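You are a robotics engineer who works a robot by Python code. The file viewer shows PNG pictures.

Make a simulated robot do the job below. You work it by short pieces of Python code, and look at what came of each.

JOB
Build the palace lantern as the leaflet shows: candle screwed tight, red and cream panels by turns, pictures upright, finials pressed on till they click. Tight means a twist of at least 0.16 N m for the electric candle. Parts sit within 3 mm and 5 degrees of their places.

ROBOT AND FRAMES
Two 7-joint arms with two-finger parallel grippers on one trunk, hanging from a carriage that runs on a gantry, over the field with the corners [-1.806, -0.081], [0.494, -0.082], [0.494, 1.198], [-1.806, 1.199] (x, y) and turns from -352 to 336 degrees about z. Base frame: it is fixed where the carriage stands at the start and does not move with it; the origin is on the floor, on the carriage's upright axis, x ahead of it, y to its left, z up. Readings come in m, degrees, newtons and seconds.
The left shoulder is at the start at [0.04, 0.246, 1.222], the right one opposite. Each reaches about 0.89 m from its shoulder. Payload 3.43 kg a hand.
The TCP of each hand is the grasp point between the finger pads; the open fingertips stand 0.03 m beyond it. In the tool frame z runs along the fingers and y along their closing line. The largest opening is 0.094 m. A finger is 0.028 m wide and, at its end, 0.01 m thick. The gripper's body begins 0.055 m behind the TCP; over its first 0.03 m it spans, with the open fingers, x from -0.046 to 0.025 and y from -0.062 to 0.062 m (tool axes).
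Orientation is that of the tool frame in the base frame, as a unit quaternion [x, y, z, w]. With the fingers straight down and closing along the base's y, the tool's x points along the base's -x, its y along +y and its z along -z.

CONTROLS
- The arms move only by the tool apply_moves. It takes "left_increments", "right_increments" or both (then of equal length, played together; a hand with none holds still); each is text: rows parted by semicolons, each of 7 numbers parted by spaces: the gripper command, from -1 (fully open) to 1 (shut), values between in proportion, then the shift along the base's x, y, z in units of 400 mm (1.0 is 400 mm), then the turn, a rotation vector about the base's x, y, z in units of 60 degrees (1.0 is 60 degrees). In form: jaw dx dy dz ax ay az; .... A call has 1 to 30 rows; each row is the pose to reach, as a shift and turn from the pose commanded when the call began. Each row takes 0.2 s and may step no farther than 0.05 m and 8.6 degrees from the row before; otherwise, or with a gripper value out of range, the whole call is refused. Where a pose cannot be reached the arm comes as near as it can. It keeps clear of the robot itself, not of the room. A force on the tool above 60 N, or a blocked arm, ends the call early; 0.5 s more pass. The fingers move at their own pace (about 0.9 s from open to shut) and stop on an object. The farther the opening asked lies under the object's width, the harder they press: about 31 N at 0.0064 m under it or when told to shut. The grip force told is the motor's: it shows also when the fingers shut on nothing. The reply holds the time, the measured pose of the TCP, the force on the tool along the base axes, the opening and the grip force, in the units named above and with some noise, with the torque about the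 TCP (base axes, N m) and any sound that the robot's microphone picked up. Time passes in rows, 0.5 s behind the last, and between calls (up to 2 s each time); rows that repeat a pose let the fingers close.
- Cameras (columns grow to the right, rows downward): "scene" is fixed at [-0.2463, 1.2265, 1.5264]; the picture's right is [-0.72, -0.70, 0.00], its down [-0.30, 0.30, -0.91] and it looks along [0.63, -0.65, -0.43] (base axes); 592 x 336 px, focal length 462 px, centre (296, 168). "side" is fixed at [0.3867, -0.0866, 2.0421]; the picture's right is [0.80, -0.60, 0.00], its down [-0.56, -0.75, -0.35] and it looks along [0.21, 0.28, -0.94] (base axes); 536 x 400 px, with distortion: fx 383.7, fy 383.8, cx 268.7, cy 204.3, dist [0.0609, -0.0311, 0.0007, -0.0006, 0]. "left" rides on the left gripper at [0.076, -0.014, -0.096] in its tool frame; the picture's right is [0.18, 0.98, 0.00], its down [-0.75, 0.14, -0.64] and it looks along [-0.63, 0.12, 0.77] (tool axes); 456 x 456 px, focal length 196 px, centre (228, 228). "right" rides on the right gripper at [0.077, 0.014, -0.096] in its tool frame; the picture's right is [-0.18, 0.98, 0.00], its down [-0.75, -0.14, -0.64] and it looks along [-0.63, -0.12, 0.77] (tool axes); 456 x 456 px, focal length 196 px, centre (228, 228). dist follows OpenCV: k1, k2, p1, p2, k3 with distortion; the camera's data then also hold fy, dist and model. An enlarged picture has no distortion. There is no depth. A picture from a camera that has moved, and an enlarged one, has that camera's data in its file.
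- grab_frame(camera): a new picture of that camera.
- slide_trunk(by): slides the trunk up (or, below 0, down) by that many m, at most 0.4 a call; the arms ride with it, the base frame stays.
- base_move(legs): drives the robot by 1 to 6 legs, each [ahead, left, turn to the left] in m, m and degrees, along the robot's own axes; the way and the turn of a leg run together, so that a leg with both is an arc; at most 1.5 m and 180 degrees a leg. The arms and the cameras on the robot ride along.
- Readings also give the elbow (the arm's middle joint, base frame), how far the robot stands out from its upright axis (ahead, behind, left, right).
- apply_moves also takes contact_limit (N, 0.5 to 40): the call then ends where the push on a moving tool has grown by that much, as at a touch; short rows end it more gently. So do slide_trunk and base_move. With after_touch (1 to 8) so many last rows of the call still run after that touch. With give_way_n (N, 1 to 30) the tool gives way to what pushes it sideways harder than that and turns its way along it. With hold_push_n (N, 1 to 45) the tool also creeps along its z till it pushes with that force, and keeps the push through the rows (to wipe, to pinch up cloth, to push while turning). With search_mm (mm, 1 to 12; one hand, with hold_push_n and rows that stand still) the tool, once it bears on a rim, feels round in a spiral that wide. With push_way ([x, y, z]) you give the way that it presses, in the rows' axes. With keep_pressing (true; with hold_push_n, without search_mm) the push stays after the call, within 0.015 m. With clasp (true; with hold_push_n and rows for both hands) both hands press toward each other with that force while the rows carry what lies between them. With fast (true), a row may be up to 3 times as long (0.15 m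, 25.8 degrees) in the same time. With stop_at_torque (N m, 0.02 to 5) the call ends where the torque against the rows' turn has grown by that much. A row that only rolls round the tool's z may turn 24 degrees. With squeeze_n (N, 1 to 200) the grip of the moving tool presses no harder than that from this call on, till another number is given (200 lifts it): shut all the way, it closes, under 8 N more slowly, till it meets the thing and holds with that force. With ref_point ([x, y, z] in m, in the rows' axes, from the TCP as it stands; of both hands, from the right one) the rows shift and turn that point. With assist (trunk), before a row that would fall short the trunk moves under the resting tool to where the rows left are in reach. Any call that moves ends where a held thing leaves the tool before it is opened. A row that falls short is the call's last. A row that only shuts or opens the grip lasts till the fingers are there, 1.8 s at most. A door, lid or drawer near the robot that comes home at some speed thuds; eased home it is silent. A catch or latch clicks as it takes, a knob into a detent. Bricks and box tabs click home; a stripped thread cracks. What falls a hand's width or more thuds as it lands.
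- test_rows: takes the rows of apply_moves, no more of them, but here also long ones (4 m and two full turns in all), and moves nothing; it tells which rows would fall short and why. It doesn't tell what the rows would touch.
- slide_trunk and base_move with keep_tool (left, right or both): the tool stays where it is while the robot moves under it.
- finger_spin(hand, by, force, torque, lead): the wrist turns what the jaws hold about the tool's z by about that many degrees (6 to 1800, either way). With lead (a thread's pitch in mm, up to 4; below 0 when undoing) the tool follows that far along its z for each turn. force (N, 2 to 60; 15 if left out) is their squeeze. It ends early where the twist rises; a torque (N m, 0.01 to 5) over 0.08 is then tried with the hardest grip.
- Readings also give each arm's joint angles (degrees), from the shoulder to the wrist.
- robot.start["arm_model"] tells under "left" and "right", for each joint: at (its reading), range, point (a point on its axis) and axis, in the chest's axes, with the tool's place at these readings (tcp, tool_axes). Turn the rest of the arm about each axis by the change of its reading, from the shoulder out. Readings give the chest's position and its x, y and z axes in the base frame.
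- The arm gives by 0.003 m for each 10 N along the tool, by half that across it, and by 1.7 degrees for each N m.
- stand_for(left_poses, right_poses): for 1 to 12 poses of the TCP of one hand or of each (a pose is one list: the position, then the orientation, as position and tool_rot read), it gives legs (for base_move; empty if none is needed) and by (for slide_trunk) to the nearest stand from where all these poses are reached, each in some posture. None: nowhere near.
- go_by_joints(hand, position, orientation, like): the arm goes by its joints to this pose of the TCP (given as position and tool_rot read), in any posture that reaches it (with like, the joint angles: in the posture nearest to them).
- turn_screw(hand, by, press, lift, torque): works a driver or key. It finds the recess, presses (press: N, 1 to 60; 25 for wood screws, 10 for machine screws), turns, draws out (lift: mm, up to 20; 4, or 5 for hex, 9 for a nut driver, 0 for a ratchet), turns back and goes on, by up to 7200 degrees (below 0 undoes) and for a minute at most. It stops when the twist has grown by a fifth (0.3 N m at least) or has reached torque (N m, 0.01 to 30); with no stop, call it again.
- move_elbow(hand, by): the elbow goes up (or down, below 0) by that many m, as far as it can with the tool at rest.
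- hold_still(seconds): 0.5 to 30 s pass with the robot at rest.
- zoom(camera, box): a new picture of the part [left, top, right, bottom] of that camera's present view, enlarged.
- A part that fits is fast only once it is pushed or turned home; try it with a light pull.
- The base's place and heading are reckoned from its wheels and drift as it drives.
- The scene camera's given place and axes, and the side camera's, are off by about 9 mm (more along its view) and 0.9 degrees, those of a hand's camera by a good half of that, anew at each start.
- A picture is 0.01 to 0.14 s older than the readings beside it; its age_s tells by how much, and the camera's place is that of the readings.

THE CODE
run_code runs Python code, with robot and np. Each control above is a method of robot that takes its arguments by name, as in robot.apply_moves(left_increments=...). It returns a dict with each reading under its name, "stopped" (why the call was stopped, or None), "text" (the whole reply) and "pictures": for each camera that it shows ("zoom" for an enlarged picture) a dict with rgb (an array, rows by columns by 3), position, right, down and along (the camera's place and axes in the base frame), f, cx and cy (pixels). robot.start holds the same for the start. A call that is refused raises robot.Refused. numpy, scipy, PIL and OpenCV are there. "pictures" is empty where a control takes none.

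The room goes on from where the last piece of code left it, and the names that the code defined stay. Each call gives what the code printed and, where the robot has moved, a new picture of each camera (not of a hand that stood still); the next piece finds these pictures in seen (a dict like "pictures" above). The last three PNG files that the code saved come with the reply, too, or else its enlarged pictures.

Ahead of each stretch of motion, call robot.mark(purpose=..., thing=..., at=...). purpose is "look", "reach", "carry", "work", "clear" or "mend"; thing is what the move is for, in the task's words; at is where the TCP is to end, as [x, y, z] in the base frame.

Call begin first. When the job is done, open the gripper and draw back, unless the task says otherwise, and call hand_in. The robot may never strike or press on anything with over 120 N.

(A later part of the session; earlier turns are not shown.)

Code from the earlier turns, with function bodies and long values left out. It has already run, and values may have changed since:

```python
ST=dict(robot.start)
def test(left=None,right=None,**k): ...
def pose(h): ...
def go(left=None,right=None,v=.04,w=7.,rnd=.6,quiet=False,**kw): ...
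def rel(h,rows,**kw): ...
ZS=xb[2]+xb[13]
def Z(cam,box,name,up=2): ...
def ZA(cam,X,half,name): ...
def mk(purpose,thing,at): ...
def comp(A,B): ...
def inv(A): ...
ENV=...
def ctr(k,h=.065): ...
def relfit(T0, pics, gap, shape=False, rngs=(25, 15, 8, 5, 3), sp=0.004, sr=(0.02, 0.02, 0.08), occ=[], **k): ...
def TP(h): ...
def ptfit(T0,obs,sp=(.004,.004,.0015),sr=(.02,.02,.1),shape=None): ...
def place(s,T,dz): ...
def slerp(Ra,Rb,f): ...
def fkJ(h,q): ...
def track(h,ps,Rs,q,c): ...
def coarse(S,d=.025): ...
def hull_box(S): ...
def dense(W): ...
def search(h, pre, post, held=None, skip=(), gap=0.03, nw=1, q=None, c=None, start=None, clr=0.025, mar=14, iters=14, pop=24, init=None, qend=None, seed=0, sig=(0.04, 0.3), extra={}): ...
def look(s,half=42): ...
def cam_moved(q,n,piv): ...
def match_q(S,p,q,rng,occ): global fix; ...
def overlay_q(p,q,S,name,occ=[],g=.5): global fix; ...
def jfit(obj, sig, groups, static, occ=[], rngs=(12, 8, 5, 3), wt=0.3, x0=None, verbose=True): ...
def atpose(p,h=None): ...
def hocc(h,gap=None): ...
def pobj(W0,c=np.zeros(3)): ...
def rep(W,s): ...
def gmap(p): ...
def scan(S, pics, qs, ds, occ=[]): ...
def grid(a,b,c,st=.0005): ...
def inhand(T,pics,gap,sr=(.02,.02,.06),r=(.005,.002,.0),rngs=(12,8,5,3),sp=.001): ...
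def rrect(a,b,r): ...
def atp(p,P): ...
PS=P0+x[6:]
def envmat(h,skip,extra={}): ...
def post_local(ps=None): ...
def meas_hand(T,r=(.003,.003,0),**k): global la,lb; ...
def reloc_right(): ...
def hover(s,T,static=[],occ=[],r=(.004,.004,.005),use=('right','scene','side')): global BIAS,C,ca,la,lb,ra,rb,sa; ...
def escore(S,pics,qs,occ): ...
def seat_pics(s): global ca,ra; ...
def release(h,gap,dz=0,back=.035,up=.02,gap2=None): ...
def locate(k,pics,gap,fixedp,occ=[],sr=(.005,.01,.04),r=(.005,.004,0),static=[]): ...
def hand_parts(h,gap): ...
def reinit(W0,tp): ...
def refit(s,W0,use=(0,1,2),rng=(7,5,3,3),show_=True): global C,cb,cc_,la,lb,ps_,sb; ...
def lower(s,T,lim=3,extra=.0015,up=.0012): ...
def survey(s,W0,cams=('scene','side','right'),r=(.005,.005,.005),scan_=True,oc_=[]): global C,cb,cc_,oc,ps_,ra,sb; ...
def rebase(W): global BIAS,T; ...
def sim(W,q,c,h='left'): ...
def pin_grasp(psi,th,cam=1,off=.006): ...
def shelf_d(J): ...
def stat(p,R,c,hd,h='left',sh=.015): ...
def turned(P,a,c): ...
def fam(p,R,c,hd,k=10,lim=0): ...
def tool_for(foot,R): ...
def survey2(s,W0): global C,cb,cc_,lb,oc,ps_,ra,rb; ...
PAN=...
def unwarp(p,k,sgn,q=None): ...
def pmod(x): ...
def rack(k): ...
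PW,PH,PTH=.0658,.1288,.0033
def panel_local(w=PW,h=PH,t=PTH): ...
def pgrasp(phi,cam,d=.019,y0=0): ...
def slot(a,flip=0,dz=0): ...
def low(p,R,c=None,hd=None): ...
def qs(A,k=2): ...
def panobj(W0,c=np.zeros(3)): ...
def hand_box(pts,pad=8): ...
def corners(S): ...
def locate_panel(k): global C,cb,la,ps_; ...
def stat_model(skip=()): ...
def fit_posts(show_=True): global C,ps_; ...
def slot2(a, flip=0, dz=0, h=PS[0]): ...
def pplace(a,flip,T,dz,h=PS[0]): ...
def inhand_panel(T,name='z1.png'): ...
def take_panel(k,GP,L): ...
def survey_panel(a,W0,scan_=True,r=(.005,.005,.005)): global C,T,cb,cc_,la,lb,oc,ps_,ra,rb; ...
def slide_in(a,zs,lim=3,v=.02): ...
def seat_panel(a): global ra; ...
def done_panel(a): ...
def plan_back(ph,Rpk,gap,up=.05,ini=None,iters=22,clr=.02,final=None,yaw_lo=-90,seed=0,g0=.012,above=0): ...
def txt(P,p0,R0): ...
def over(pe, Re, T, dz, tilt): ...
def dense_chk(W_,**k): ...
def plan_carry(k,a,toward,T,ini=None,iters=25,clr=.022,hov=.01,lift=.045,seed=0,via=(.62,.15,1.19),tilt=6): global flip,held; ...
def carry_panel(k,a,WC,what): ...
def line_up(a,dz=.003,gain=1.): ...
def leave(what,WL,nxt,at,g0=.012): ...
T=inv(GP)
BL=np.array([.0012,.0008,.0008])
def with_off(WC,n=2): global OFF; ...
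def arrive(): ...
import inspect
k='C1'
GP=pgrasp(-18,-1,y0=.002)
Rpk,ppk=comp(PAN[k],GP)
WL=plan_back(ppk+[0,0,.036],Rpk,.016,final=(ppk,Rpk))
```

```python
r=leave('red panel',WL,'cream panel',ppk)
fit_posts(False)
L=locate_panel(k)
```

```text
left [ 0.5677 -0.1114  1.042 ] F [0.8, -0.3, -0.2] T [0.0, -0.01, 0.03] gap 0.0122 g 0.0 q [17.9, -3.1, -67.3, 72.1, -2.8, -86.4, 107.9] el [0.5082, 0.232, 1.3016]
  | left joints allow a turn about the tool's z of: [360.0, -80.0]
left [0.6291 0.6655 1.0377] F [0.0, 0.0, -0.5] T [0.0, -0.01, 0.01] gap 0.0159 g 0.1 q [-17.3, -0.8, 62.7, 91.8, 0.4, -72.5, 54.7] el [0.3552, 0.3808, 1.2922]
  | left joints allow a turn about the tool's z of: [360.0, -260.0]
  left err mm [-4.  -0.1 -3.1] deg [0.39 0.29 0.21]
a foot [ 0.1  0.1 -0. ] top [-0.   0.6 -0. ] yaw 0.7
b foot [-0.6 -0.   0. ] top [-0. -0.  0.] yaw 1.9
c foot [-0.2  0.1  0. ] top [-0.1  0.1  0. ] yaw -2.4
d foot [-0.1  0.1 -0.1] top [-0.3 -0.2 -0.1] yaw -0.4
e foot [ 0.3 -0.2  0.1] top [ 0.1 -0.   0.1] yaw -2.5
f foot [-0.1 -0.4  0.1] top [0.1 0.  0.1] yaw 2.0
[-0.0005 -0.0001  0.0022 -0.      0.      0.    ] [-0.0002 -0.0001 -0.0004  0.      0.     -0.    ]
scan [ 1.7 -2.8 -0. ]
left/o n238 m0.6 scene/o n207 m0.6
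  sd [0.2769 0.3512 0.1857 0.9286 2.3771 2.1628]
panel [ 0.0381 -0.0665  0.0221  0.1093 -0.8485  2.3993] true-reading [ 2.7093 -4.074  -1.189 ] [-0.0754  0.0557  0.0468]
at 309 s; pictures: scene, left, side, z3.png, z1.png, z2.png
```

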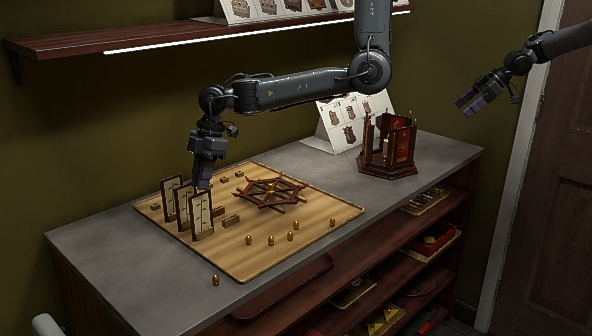

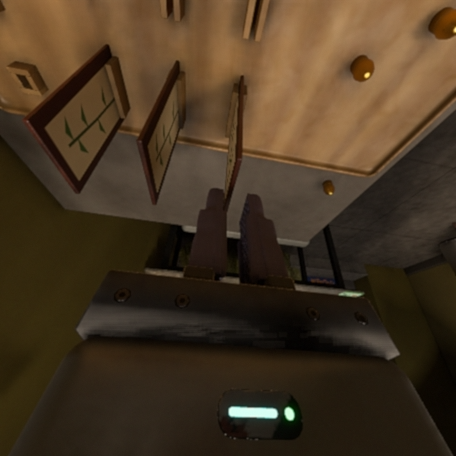

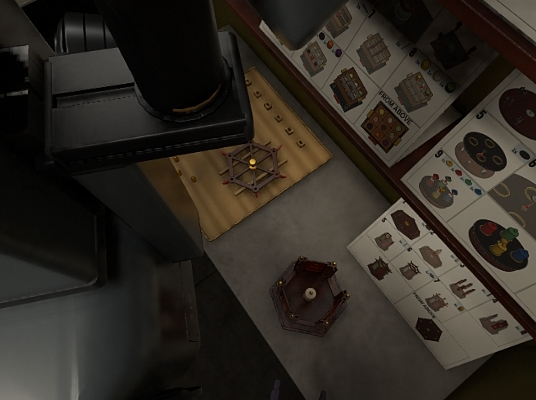

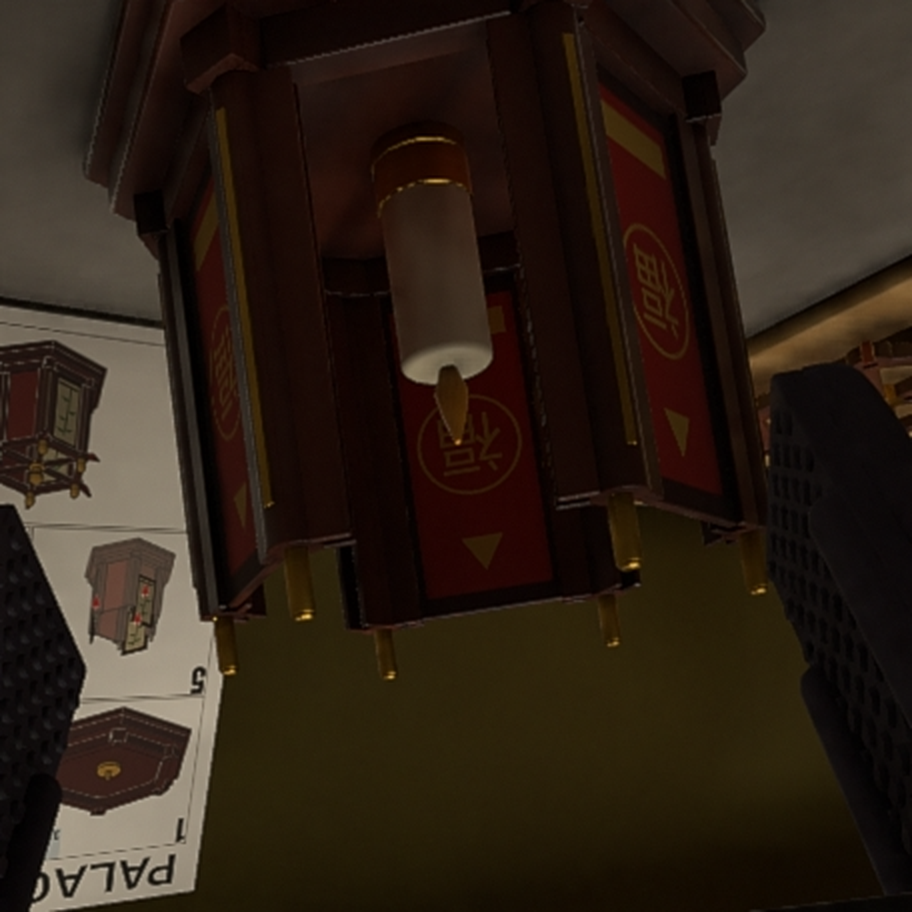

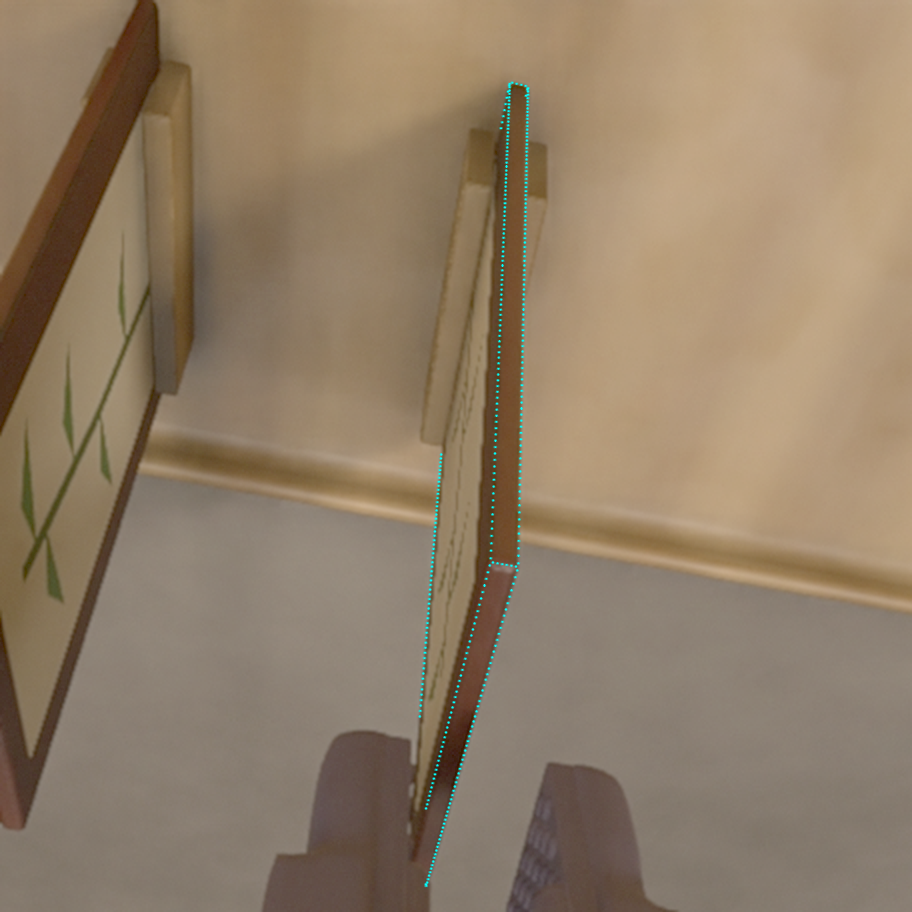

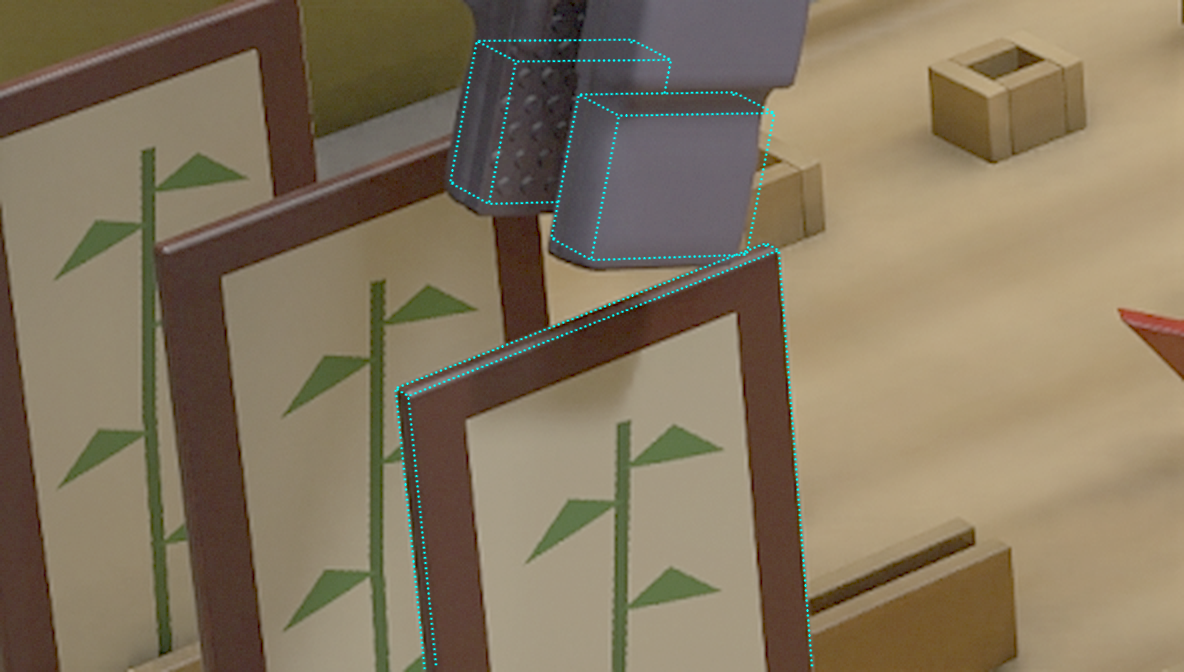

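```python
r=take_panel(k,GP,L);T=inv(GP)
WC=plan_carry(k,223,133,T,via=(.60,.15,1.19),hov=.011)
```

```text
left [0.6311 0.6719 1.0073] F [-0.3, 0.7, 0.2] T [0.0, -0.04, 0.04] gap 0.0118 g 0.1 q [-15.7, 1.0, 62.6, 84.6, 0.7, -67.6, 54.4] el [0.3718, 0.3852, 1.2913]
  | left joints allow a turn about the tool's z of: [360.0, -250.0]
  left err mm [-2.   6.4  2.5] deg [-0.11  0.01  0.1 ]
yaw change -137.25233822972655
cost 41.3 rows 24 len 0.90 clear 22 arm 24 margin 11 err 0.005 [  6.   5. -58. 111. -33. -96.  71.]
left n 78 ik err 0.0002 min margin 11 q end [  6.   5. -58. 111. -34. -96.  71.] el [0.47 0.3  1.28]
   clear: held-kC1 -7.3@0, held-Se 6.6@75, held-Sd 6.7@76, held-tray 6.9@0, held-rim 7.6@0, held-table 10.2@0, held-W283 13.0@77, held-W163 13.5@77, wrist-shelf 19.4@29, held-kR1 21.7@6, held-Sa 22.3@56
[[ -17   -1   64   93   -1  -74   54]
 [ -24   -3   52  104    1  -80   54]
 [ -32    1   35  112    3  -86   58]
 [ -34    7   21  117    2  -94   64]
 [ -31   13    8  119   -1 -102   68]
 [ -28   16   -2  124   -5 -104   70]
 [ -24   18  -13  128  -10 -104   74]
 [ -17   19  -23  129  -15 -104   76]
 [  -9   17  -32  129  -20 -103   77]
 [  -4   16  -41  128  -25 -101   77]
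 [   0   14  -51  125  -30  -99   76]
 [   4    9  -58  119  -34  -96   73]
 [   6    5  -58  111  -34  -96   71]]
29 rows: every row is in reach
[0.629 0.673 1.053] [-0.    0.31 -0.95] [ 0.   -0.95 -0.31]
[0.646 0.356 1.107] [-0.1   0.33 -0.94] [-0.77 -0.63 -0.14]
[0.633 0.08  1.21 ] [ 0.3  -0.04 -0.95] [-0.95  0.06 -0.31]
[ 0.494 -0.069  1.215] [ 0.23 -0.32 -0.92] [-0.65  0.66 -0.39]
[ 0.497 -0.083  1.182] [ 0.21 -0.22 -0.95] [-0.65  0.69 -0.31]
at 311 s; pictures: scene, left, side
```

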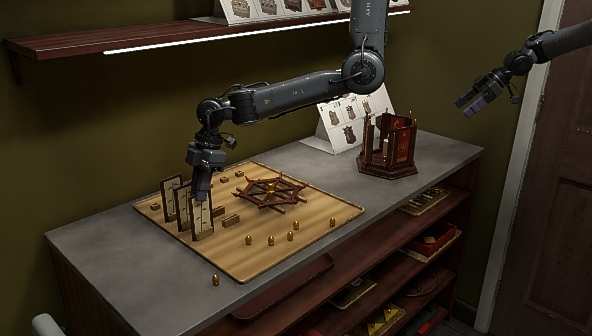

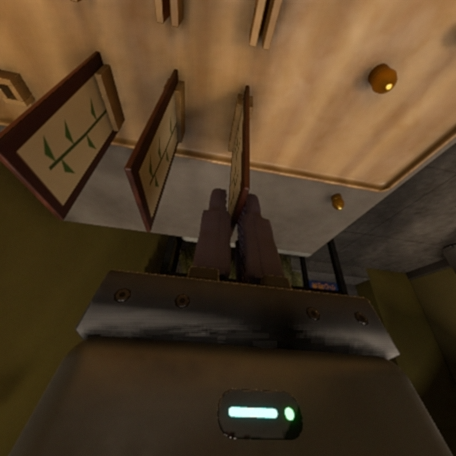

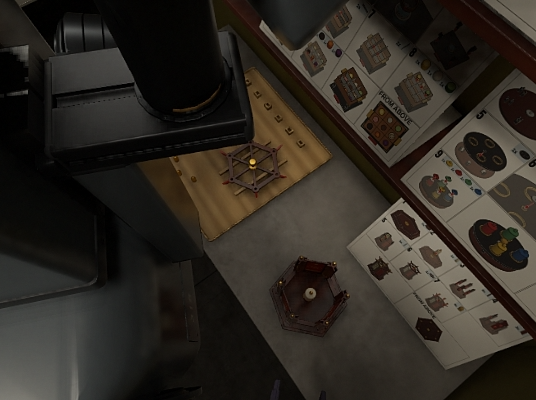

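```python
print(T[1]*1000,(T[1]+T[0][:,2]*PH)*1000,BL)
T1=inhand_panel(T)
print(T1[1]*1000)
cb=ZA('scene',PAN[k][1]+[0,0,.125],20,'z2.png')
```

```text
[ 36.9567   0.     137.269 ] [-2.8447  0.     14.7729] [0.0012 0.0008 0.0008]
left/o n274 m0.8
  sd [0.3348 0.1517 0.7726 3.5669 1.3593 1.7427]
top edge middle in tool [-0.5366  1.8217 13.251 ] normal [ 0.0003 -1.      0.003 ]
[ 38.2186   2.1968 136.0816]
at 311 s; pictures: z1.png, z2.png
```

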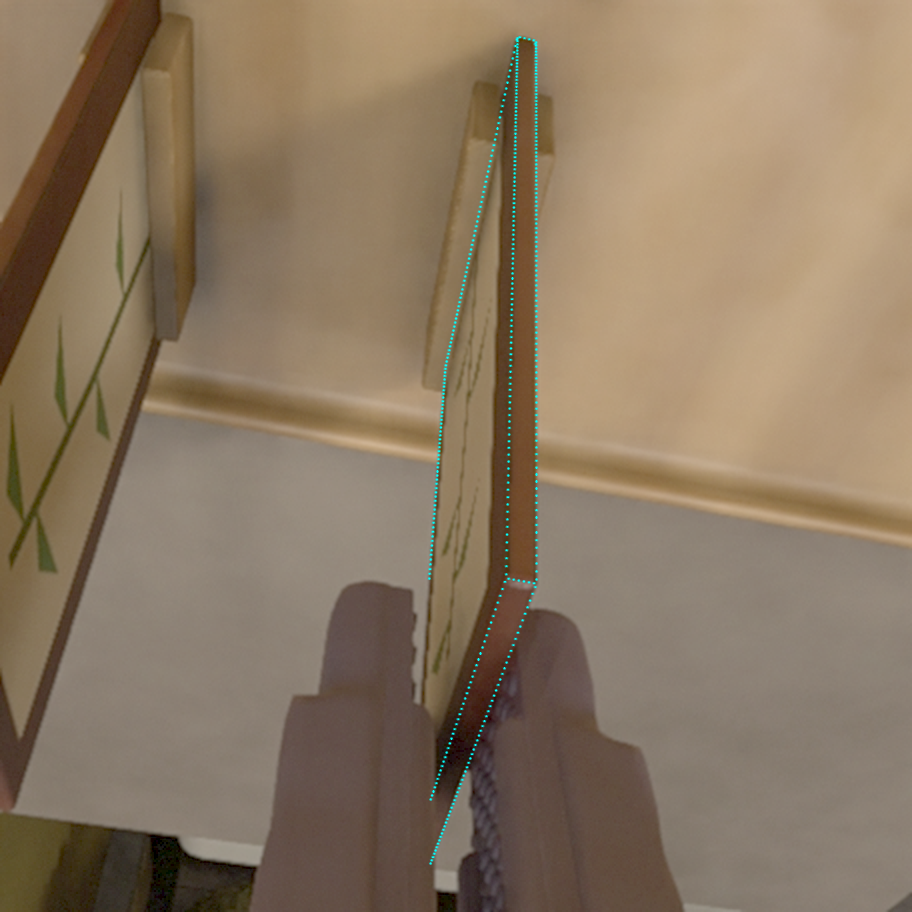

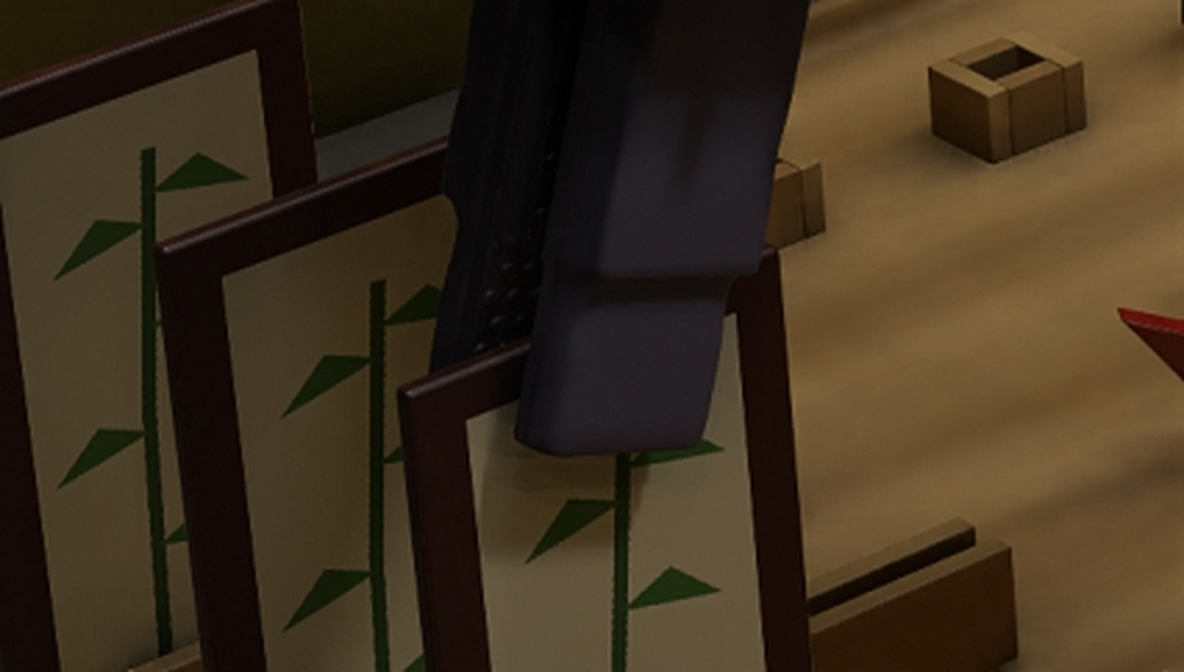

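```python
d=[-.0017,0,0]
r=rel('left',[(None,d),(1,d)],squeeze_n=34);assert .0015<ST['left_finger_gap']<.0045
T=(T1[0],T1[1]*[1,0,1]);T=(T[0],T[1]);T=inhand_panel(T)
def retarget(WC,a,T,hov=.011,tilt=6):
    pe,Re=pplace(a,flip,T,PS[0]+hov);p,R=pose('left')
    return [(p+[0,0,WC[0][0][2]-p[2]],R)]+WC[1:-2]+[over(pe,Re,T,.035,tilt),(pe,Re)]
WC=with_off(retarget(WC,223,T));test(left=WC,w=7.5)
for w_ in WC:print(w_[0].round(4))
```

```text
left [0.6321 0.6708 1.0076] F [0.1, 0.1, -0.6] T [0.0, -0.01, 0.02] gap 0.0032 g 31.0 q [-15.8, 0.8, 62.7, 84.8, 0.6, -67.6, 54.4] el [0.3685, 0.3837, 1.2904]
  | left joints allow a turn about the tool's z of: [360.0, -250.0]
left/o n223 m1.0
  sd [0.4033 0.1623 0.8542 5.3692 1.3326 2.5956]
top edge middle in tool [-2.0295  0.346  16.3762] normal [ 0.0034 -1.      0.0046]
OFF [-3.9  0.3 -1.1]
26 rows: every row is in reach
[0.6277 0.6735 1.0528]
[0.6463 0.3558 1.1074]
[0.6333 0.0796 1.2098]
[ 0.4903 -0.0687  1.2161]
[ 0.4931 -0.0835  1.1825]
at 312 s; pictures: scene, left, side, z1.png
```

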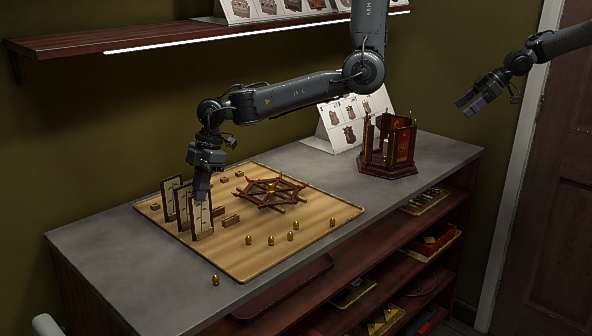

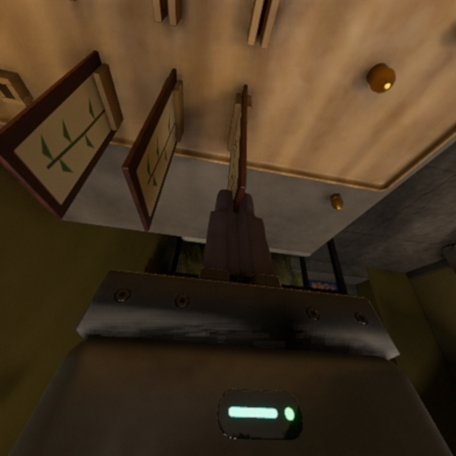

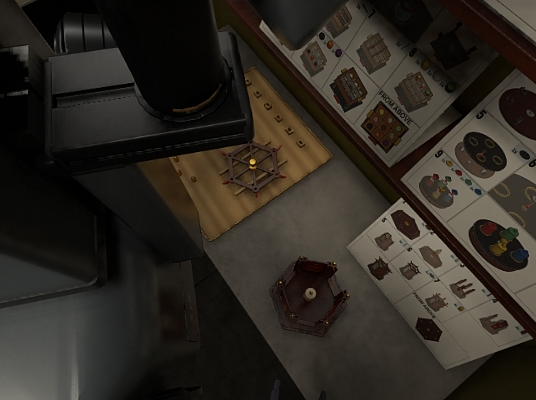

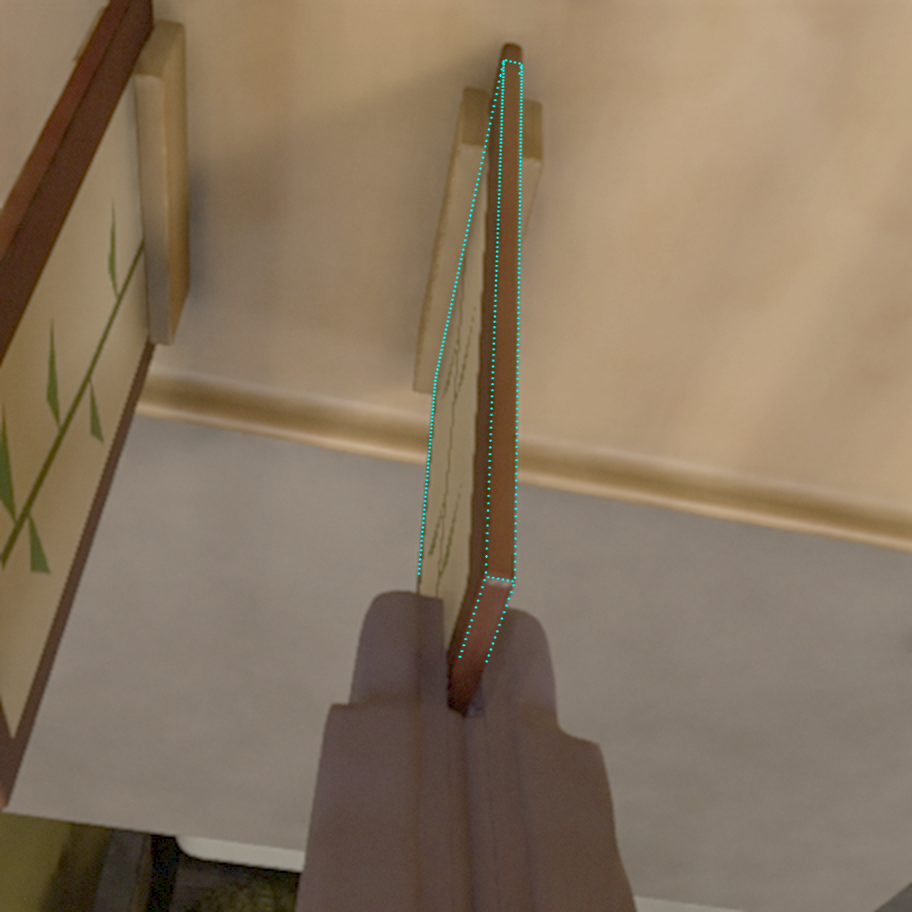

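```python
T=(T1[0],T1[1]*[1,.15,1])
WC=retarget(WC,223,T);WC=with_off(WC);OFF=np.array([-.0028,-.0003,-.001]);WC=retarget(WC,223,T);WC=WC[:-2]+[(a[0]+OFF,a[1]) for a in WC[-2:]]
ENV.pop(k);mk('carry','cream panel',pplace(223,flip,T,0)[0]);r=go(left=WC,w=7.5)
W=survey_panel(223,arrive())
```

```text
OFF [-3.9  0.3 -1.1]
left [ 0.5    -0.0876  1.18  ] F [0.5, 0.2, 0.3] T [-0.02, 0.02, 0.01] gap 0.0032 g 30.7 q [6.0, 4.5, -58.5, 109.7, -31.3, -95.5, 68.2] el [0.4724, 0.2978, 1.2824]
  | left joints allow a turn about the tool's z of: [130.0, -170.0]
  left err mm [ 2.3 -0.5  0.5] deg [-0.01  0.02 -0.21]
scan [-0.  -0.5 -2. ]
left scan [ 0.7 -0.8 -0. ]
scene/o n153 m0.6 scene/s n1018 m0.8 scene/o n131 m1.1 scene/s n909 m1.3 right/o n257 m0.8 right/s n1633 m0.9 left/o n224 m1.1 left/s n967 m0.8 left/o n271 m0.7 left/s n1299 m0.9
  sd [0.0667 0.0675 0.0865 1.545  0.7808 1.2371]
bottom edge vs groove mouth (across,along,up) mm [0.675  0.2424 8.9992] rot [-0.3407 -0.412  -0.3531]
left true-reading [0.5339 0.7436 0.3407] [-0.1628  0.0941 -0.0261]
at 317 s; pictures: scene, left, side, z1.png, z2.png, z3.png
```

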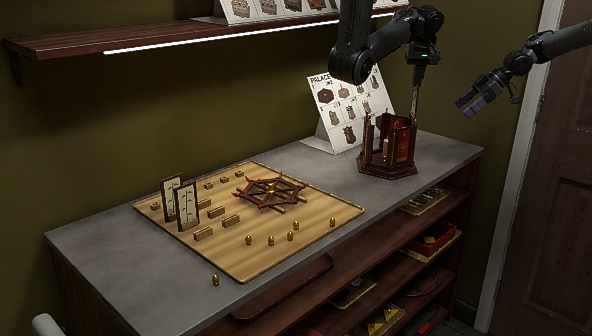

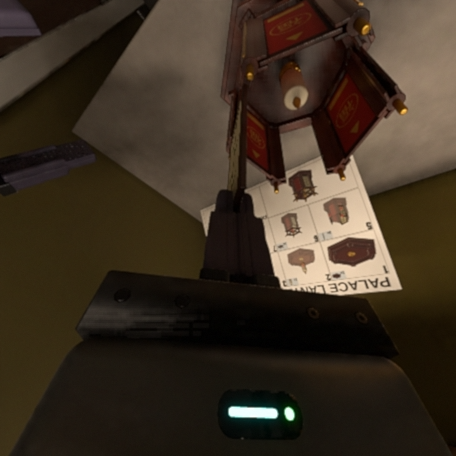

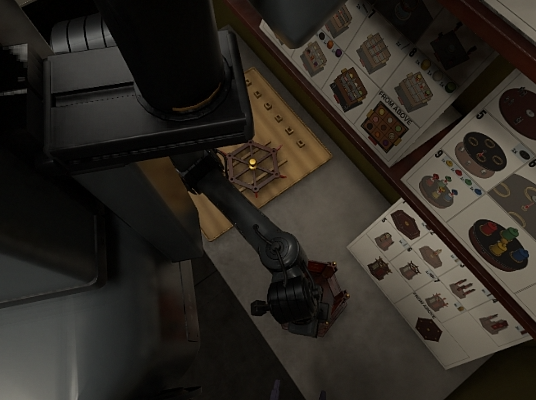

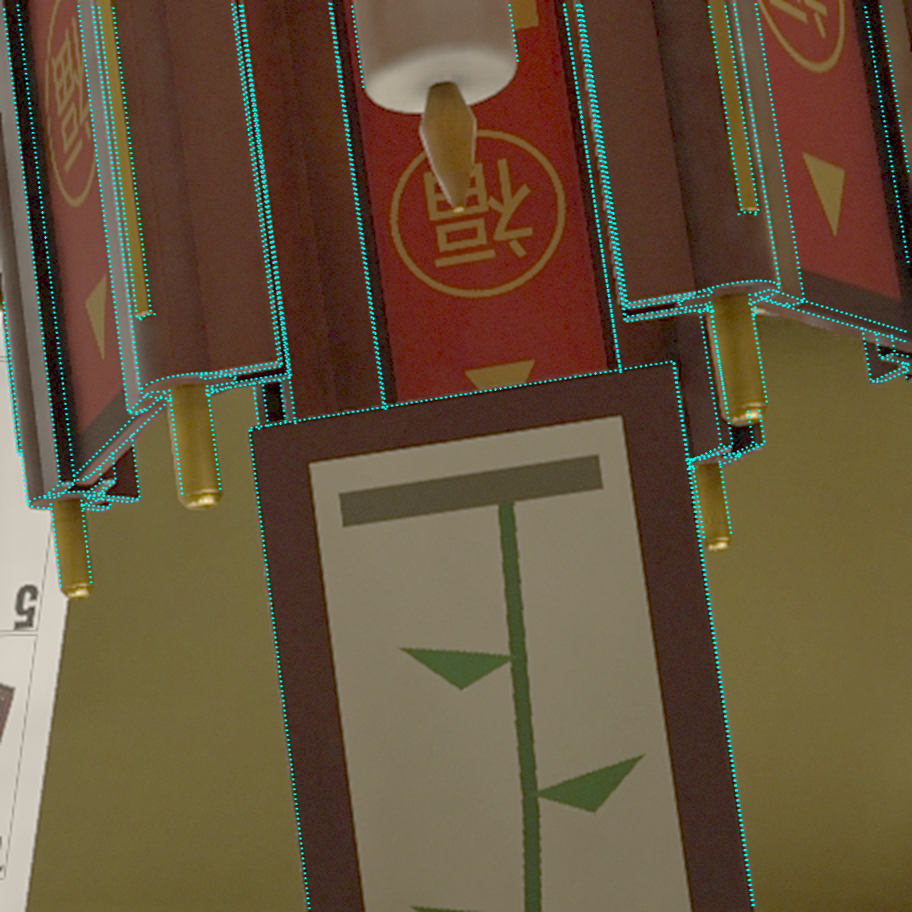

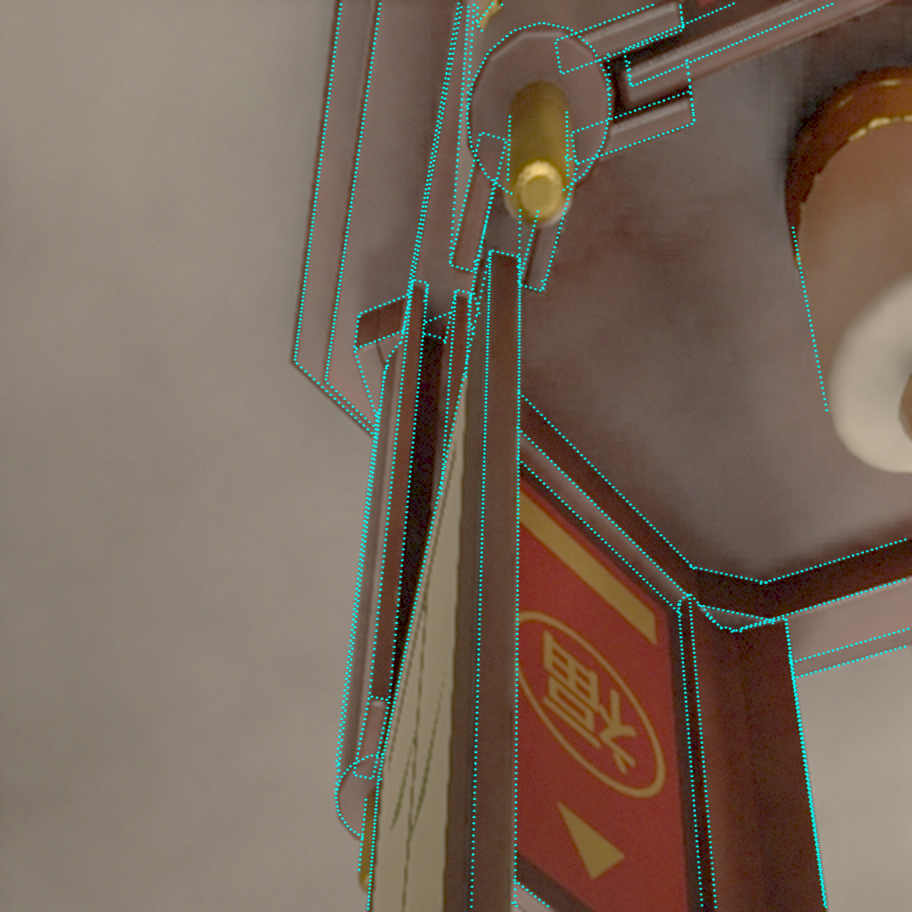

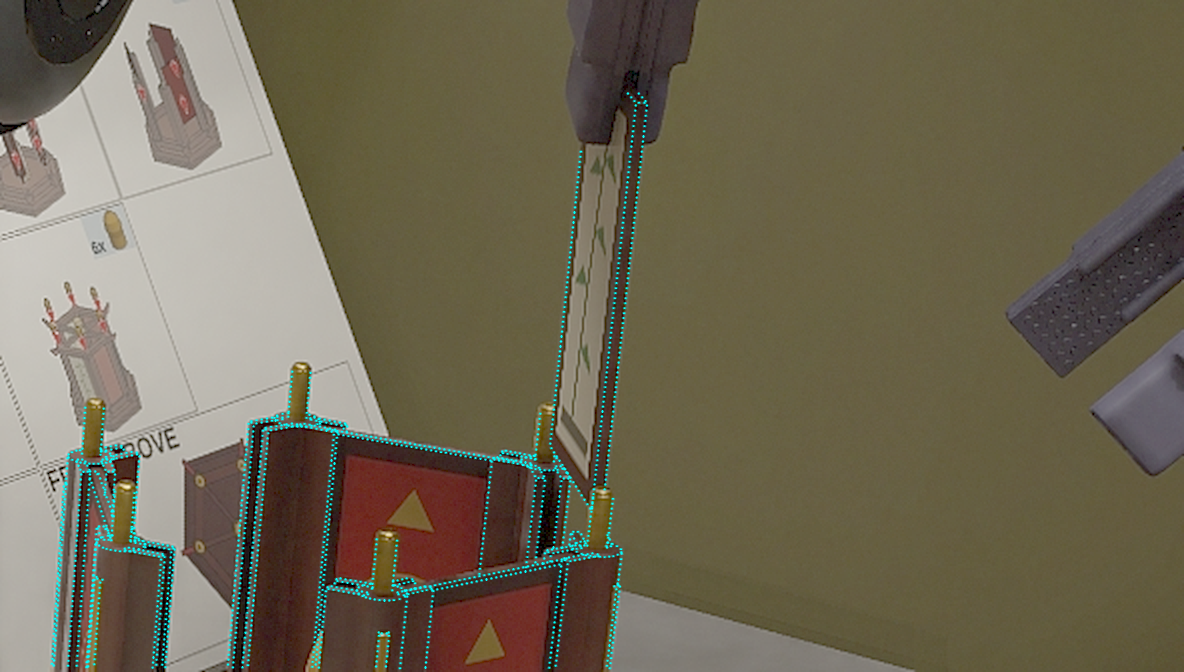

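```python
W=line_up(223,.002,.8)
```

```text
left [ 0.4983 -0.0874  1.172 ] F [-0.1, -0.2, 0.6] T [0.02, -0.02, 0.03] gap 0.0032 g 30.9 q [7.2, 5.3, -60.3, 108.5, -30.7, -94.7, 70.1] el [0.4818, 0.2996, 1.2844]
  | left joints allow a turn about the tool's z of: [270.0, -170.0]
  left err mm [-1.4 -1.  -1.3] deg [0.25 0.04 0.2 ]
scan [-1.   0.5 -0.5]
left scan [-1.4  1.3 -0. ]
scene/o n149 m0.7 scene/s n1007 m0.8 scene/o n142 m1.0 scene/s n885 m1.3 right/o n271 m0.5 right/s n1562 m1.0 left/o n232 m1.1 left/s n1036 m0.9 left/o n274 m0.7 left/s n1351 m0.9
  sd [0.0653 0.0628 0.0906 1.4496 0.7607 1.1956]
bottom edge vs groove mouth (across,along,up) mm [ 0.3118 -1.0643  0.7646] rot [-0.2918 -0.0871  0.0861]
left true-reading [-0.5925  2.1782 -0.793 ] [-0.2167 -0.1466 -0.052 ]
at 318 s; pictures: scene, left, side, z1.png, z2.png, z3.png
```

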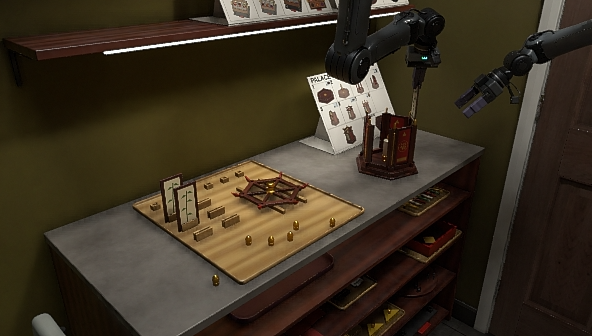

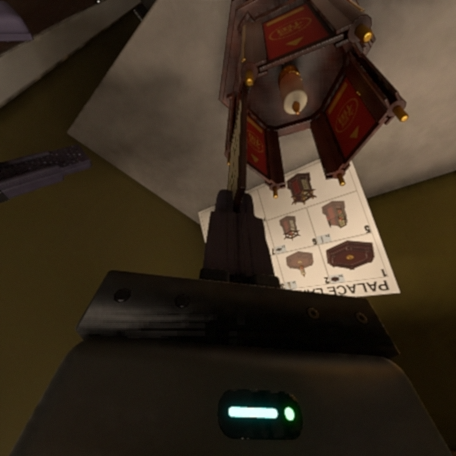

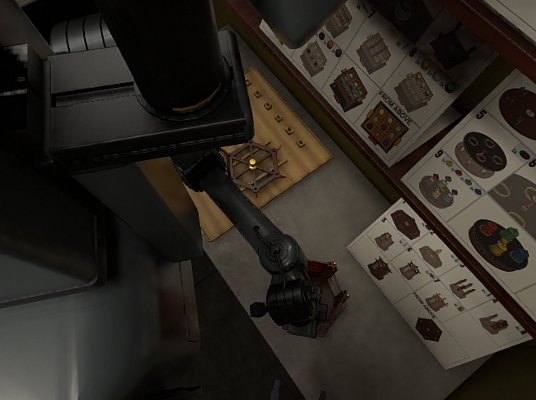

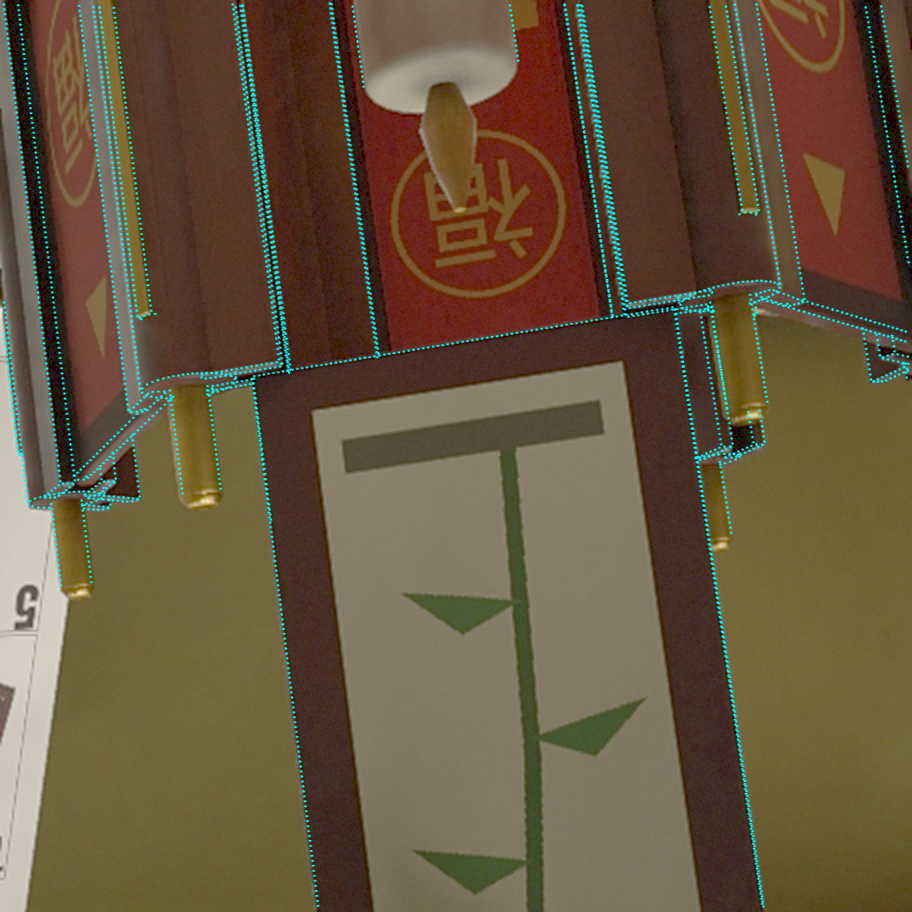

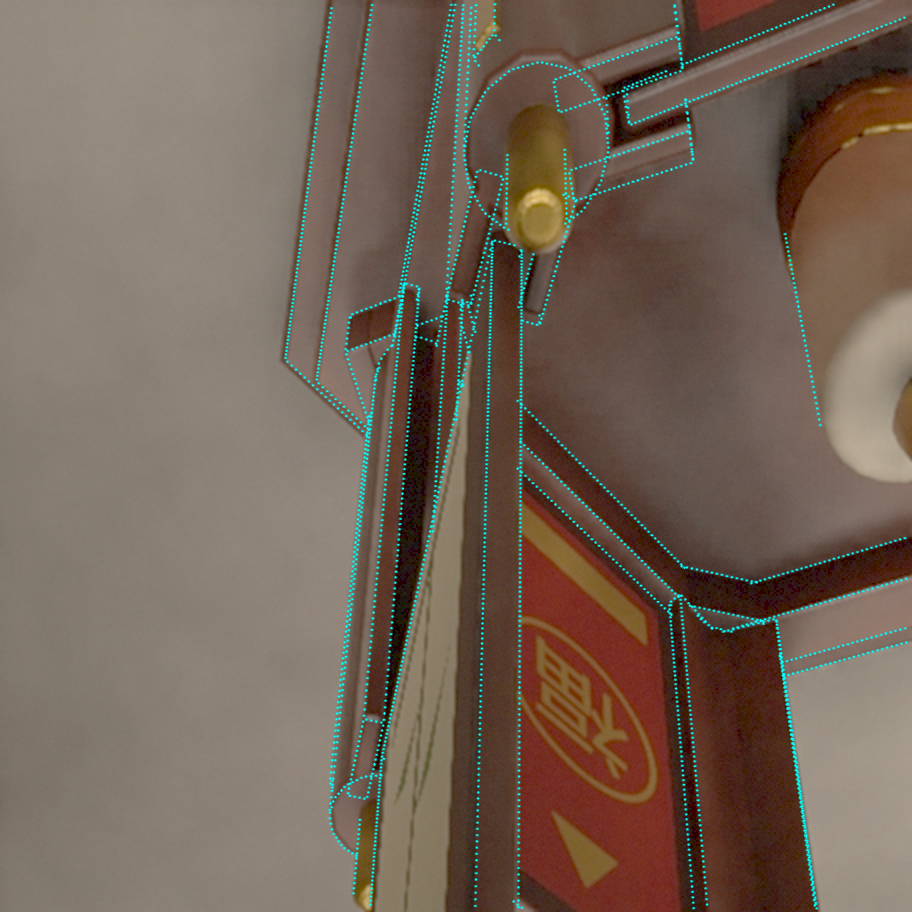

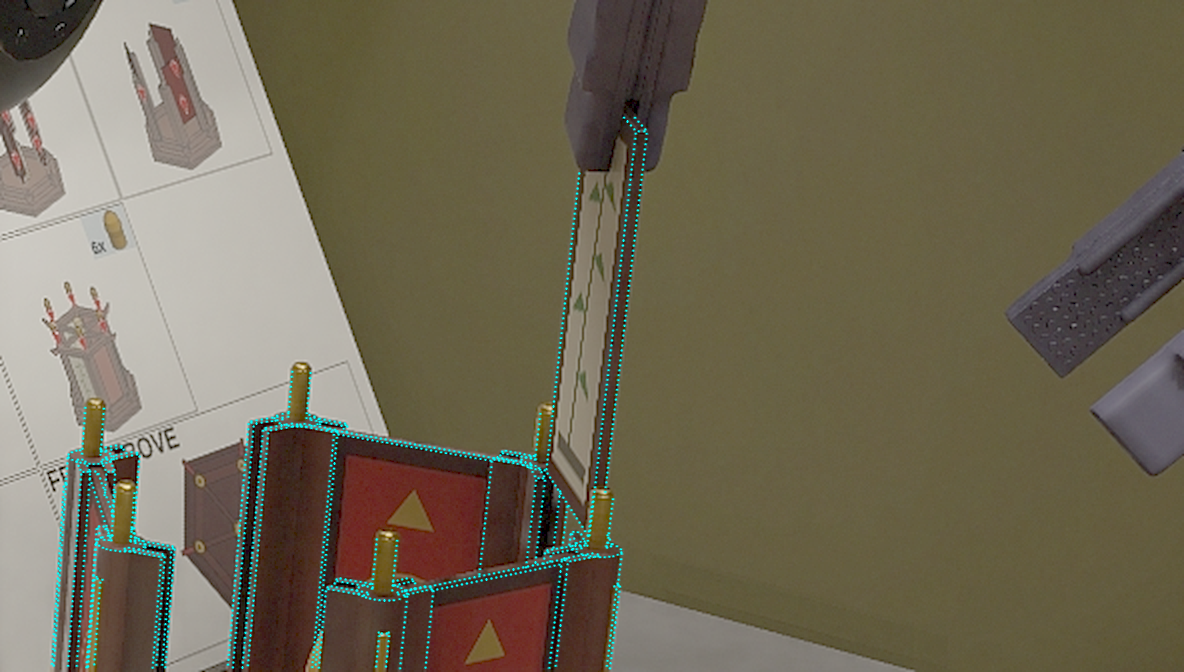

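```python
r=slide_in(223,[PS[0]-.004,PS[0]-.065])
if not r['stopped']:W=survey_panel(223,comp(TP('left'),T),r=(.003,)*3)
```

```text
STOPPED stopped in row 2 (left hand): the force on the tool changed by as much as was asked; the commanded pose now lies on the row's line, as far along as the tool got
left [ 0.4981 -0.0879  1.1723] F [-0.5, 0.5, 1.9] T [0.0, 0.01, 0.02] gap 0.0032 g 31.0 q [7.6, 5.5, -60.7, 108.6, -30.6, -94.4, 70.5] el [0.4847, 0.2973, 1.2863]
  | left joints allow a turn about the tool's z of: [270.0, -170.0]
  | stopped in row 2 (left hand): the force on the tool changed by as much as was asked; the commanded pose now lies on the row's line, as far along as the tool got
moved [-0.2 -0.5  0.3] asked [  0.3171  -0.1716 -65.8004]
at 319 s; pictures: scene, side
```

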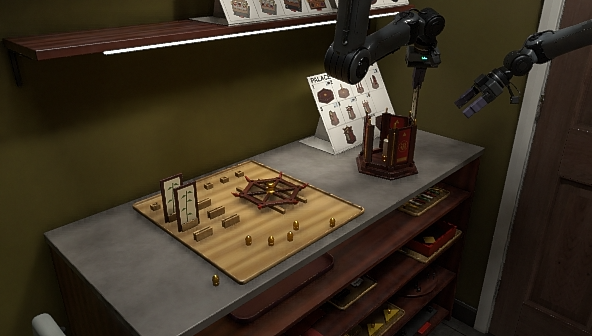

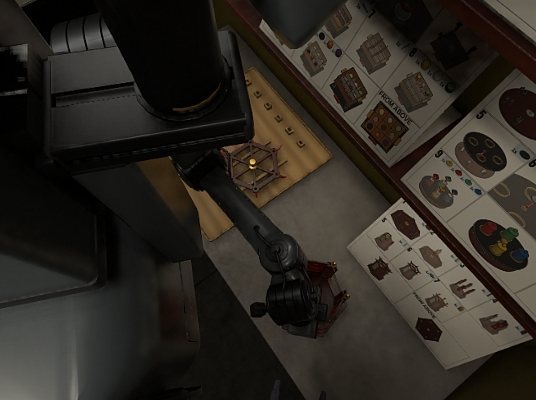

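```python
W=survey_panel(223,comp(TP('left'),T),r=(.003,)*3)
Rs,ts=slot2(223,flip,PS[0]);print(Rs.round(3),ts)
r=robot.hold_still(.5) if False else None
print({k_:v for k_,v in ST.items() if 'force' in k_ or 'torque' in k_})
```

```text
scan [-0.5 -0.5  0. ]
left scan [-0.2 -0.5 -0. ]
scene/o n144 m0.7 scene/s n998 m0.9 scene/o n131 m1.1 scene/s n882 m1.5 right/o n275 m0.4 right/s n1552 m1.1 left/o n218 m1.2 left/s n1001 m0.9 left/o n279 m0.7 left/s n1322 m0.9
  sd [0.0654 0.0617 0.0908 1.4094 0.7539 1.2514]
bottom edge vs groove mouth (across,along,up) mm [0.9804 0.2018 1.1088] rot [-0.0406 -0.1541  0.1262]
left true-reading [-0.333   1.7717 -0.0867] [-0.3329 -0.3317  0.0045]
[[-0.727  0.687  0.   ]
 [-0.687 -0.727  0.   ]
 [ 0.     0.     1.   ]] [ 0.5018 -0.0885  1.0288]
{'left_contact_force': [-0.5, 0.5, 1.9], 'left_wrist_torque': [0.0, 0.01, 0.02], 'left_gripper_force': 31.0, 'right_contact_force': [0.1, 0.1, 0.2], 'right_wrist_torque': [-0.03, -0.02, 0.04], 'right_gripper_force': 0.1, 'left_mean force': [0.19, -0.15, 0.09], 'right_mean force': [-0.2, 0.17, 0.1]}
at 319 s; pictures: z1.png, z2.png, z3.png
```

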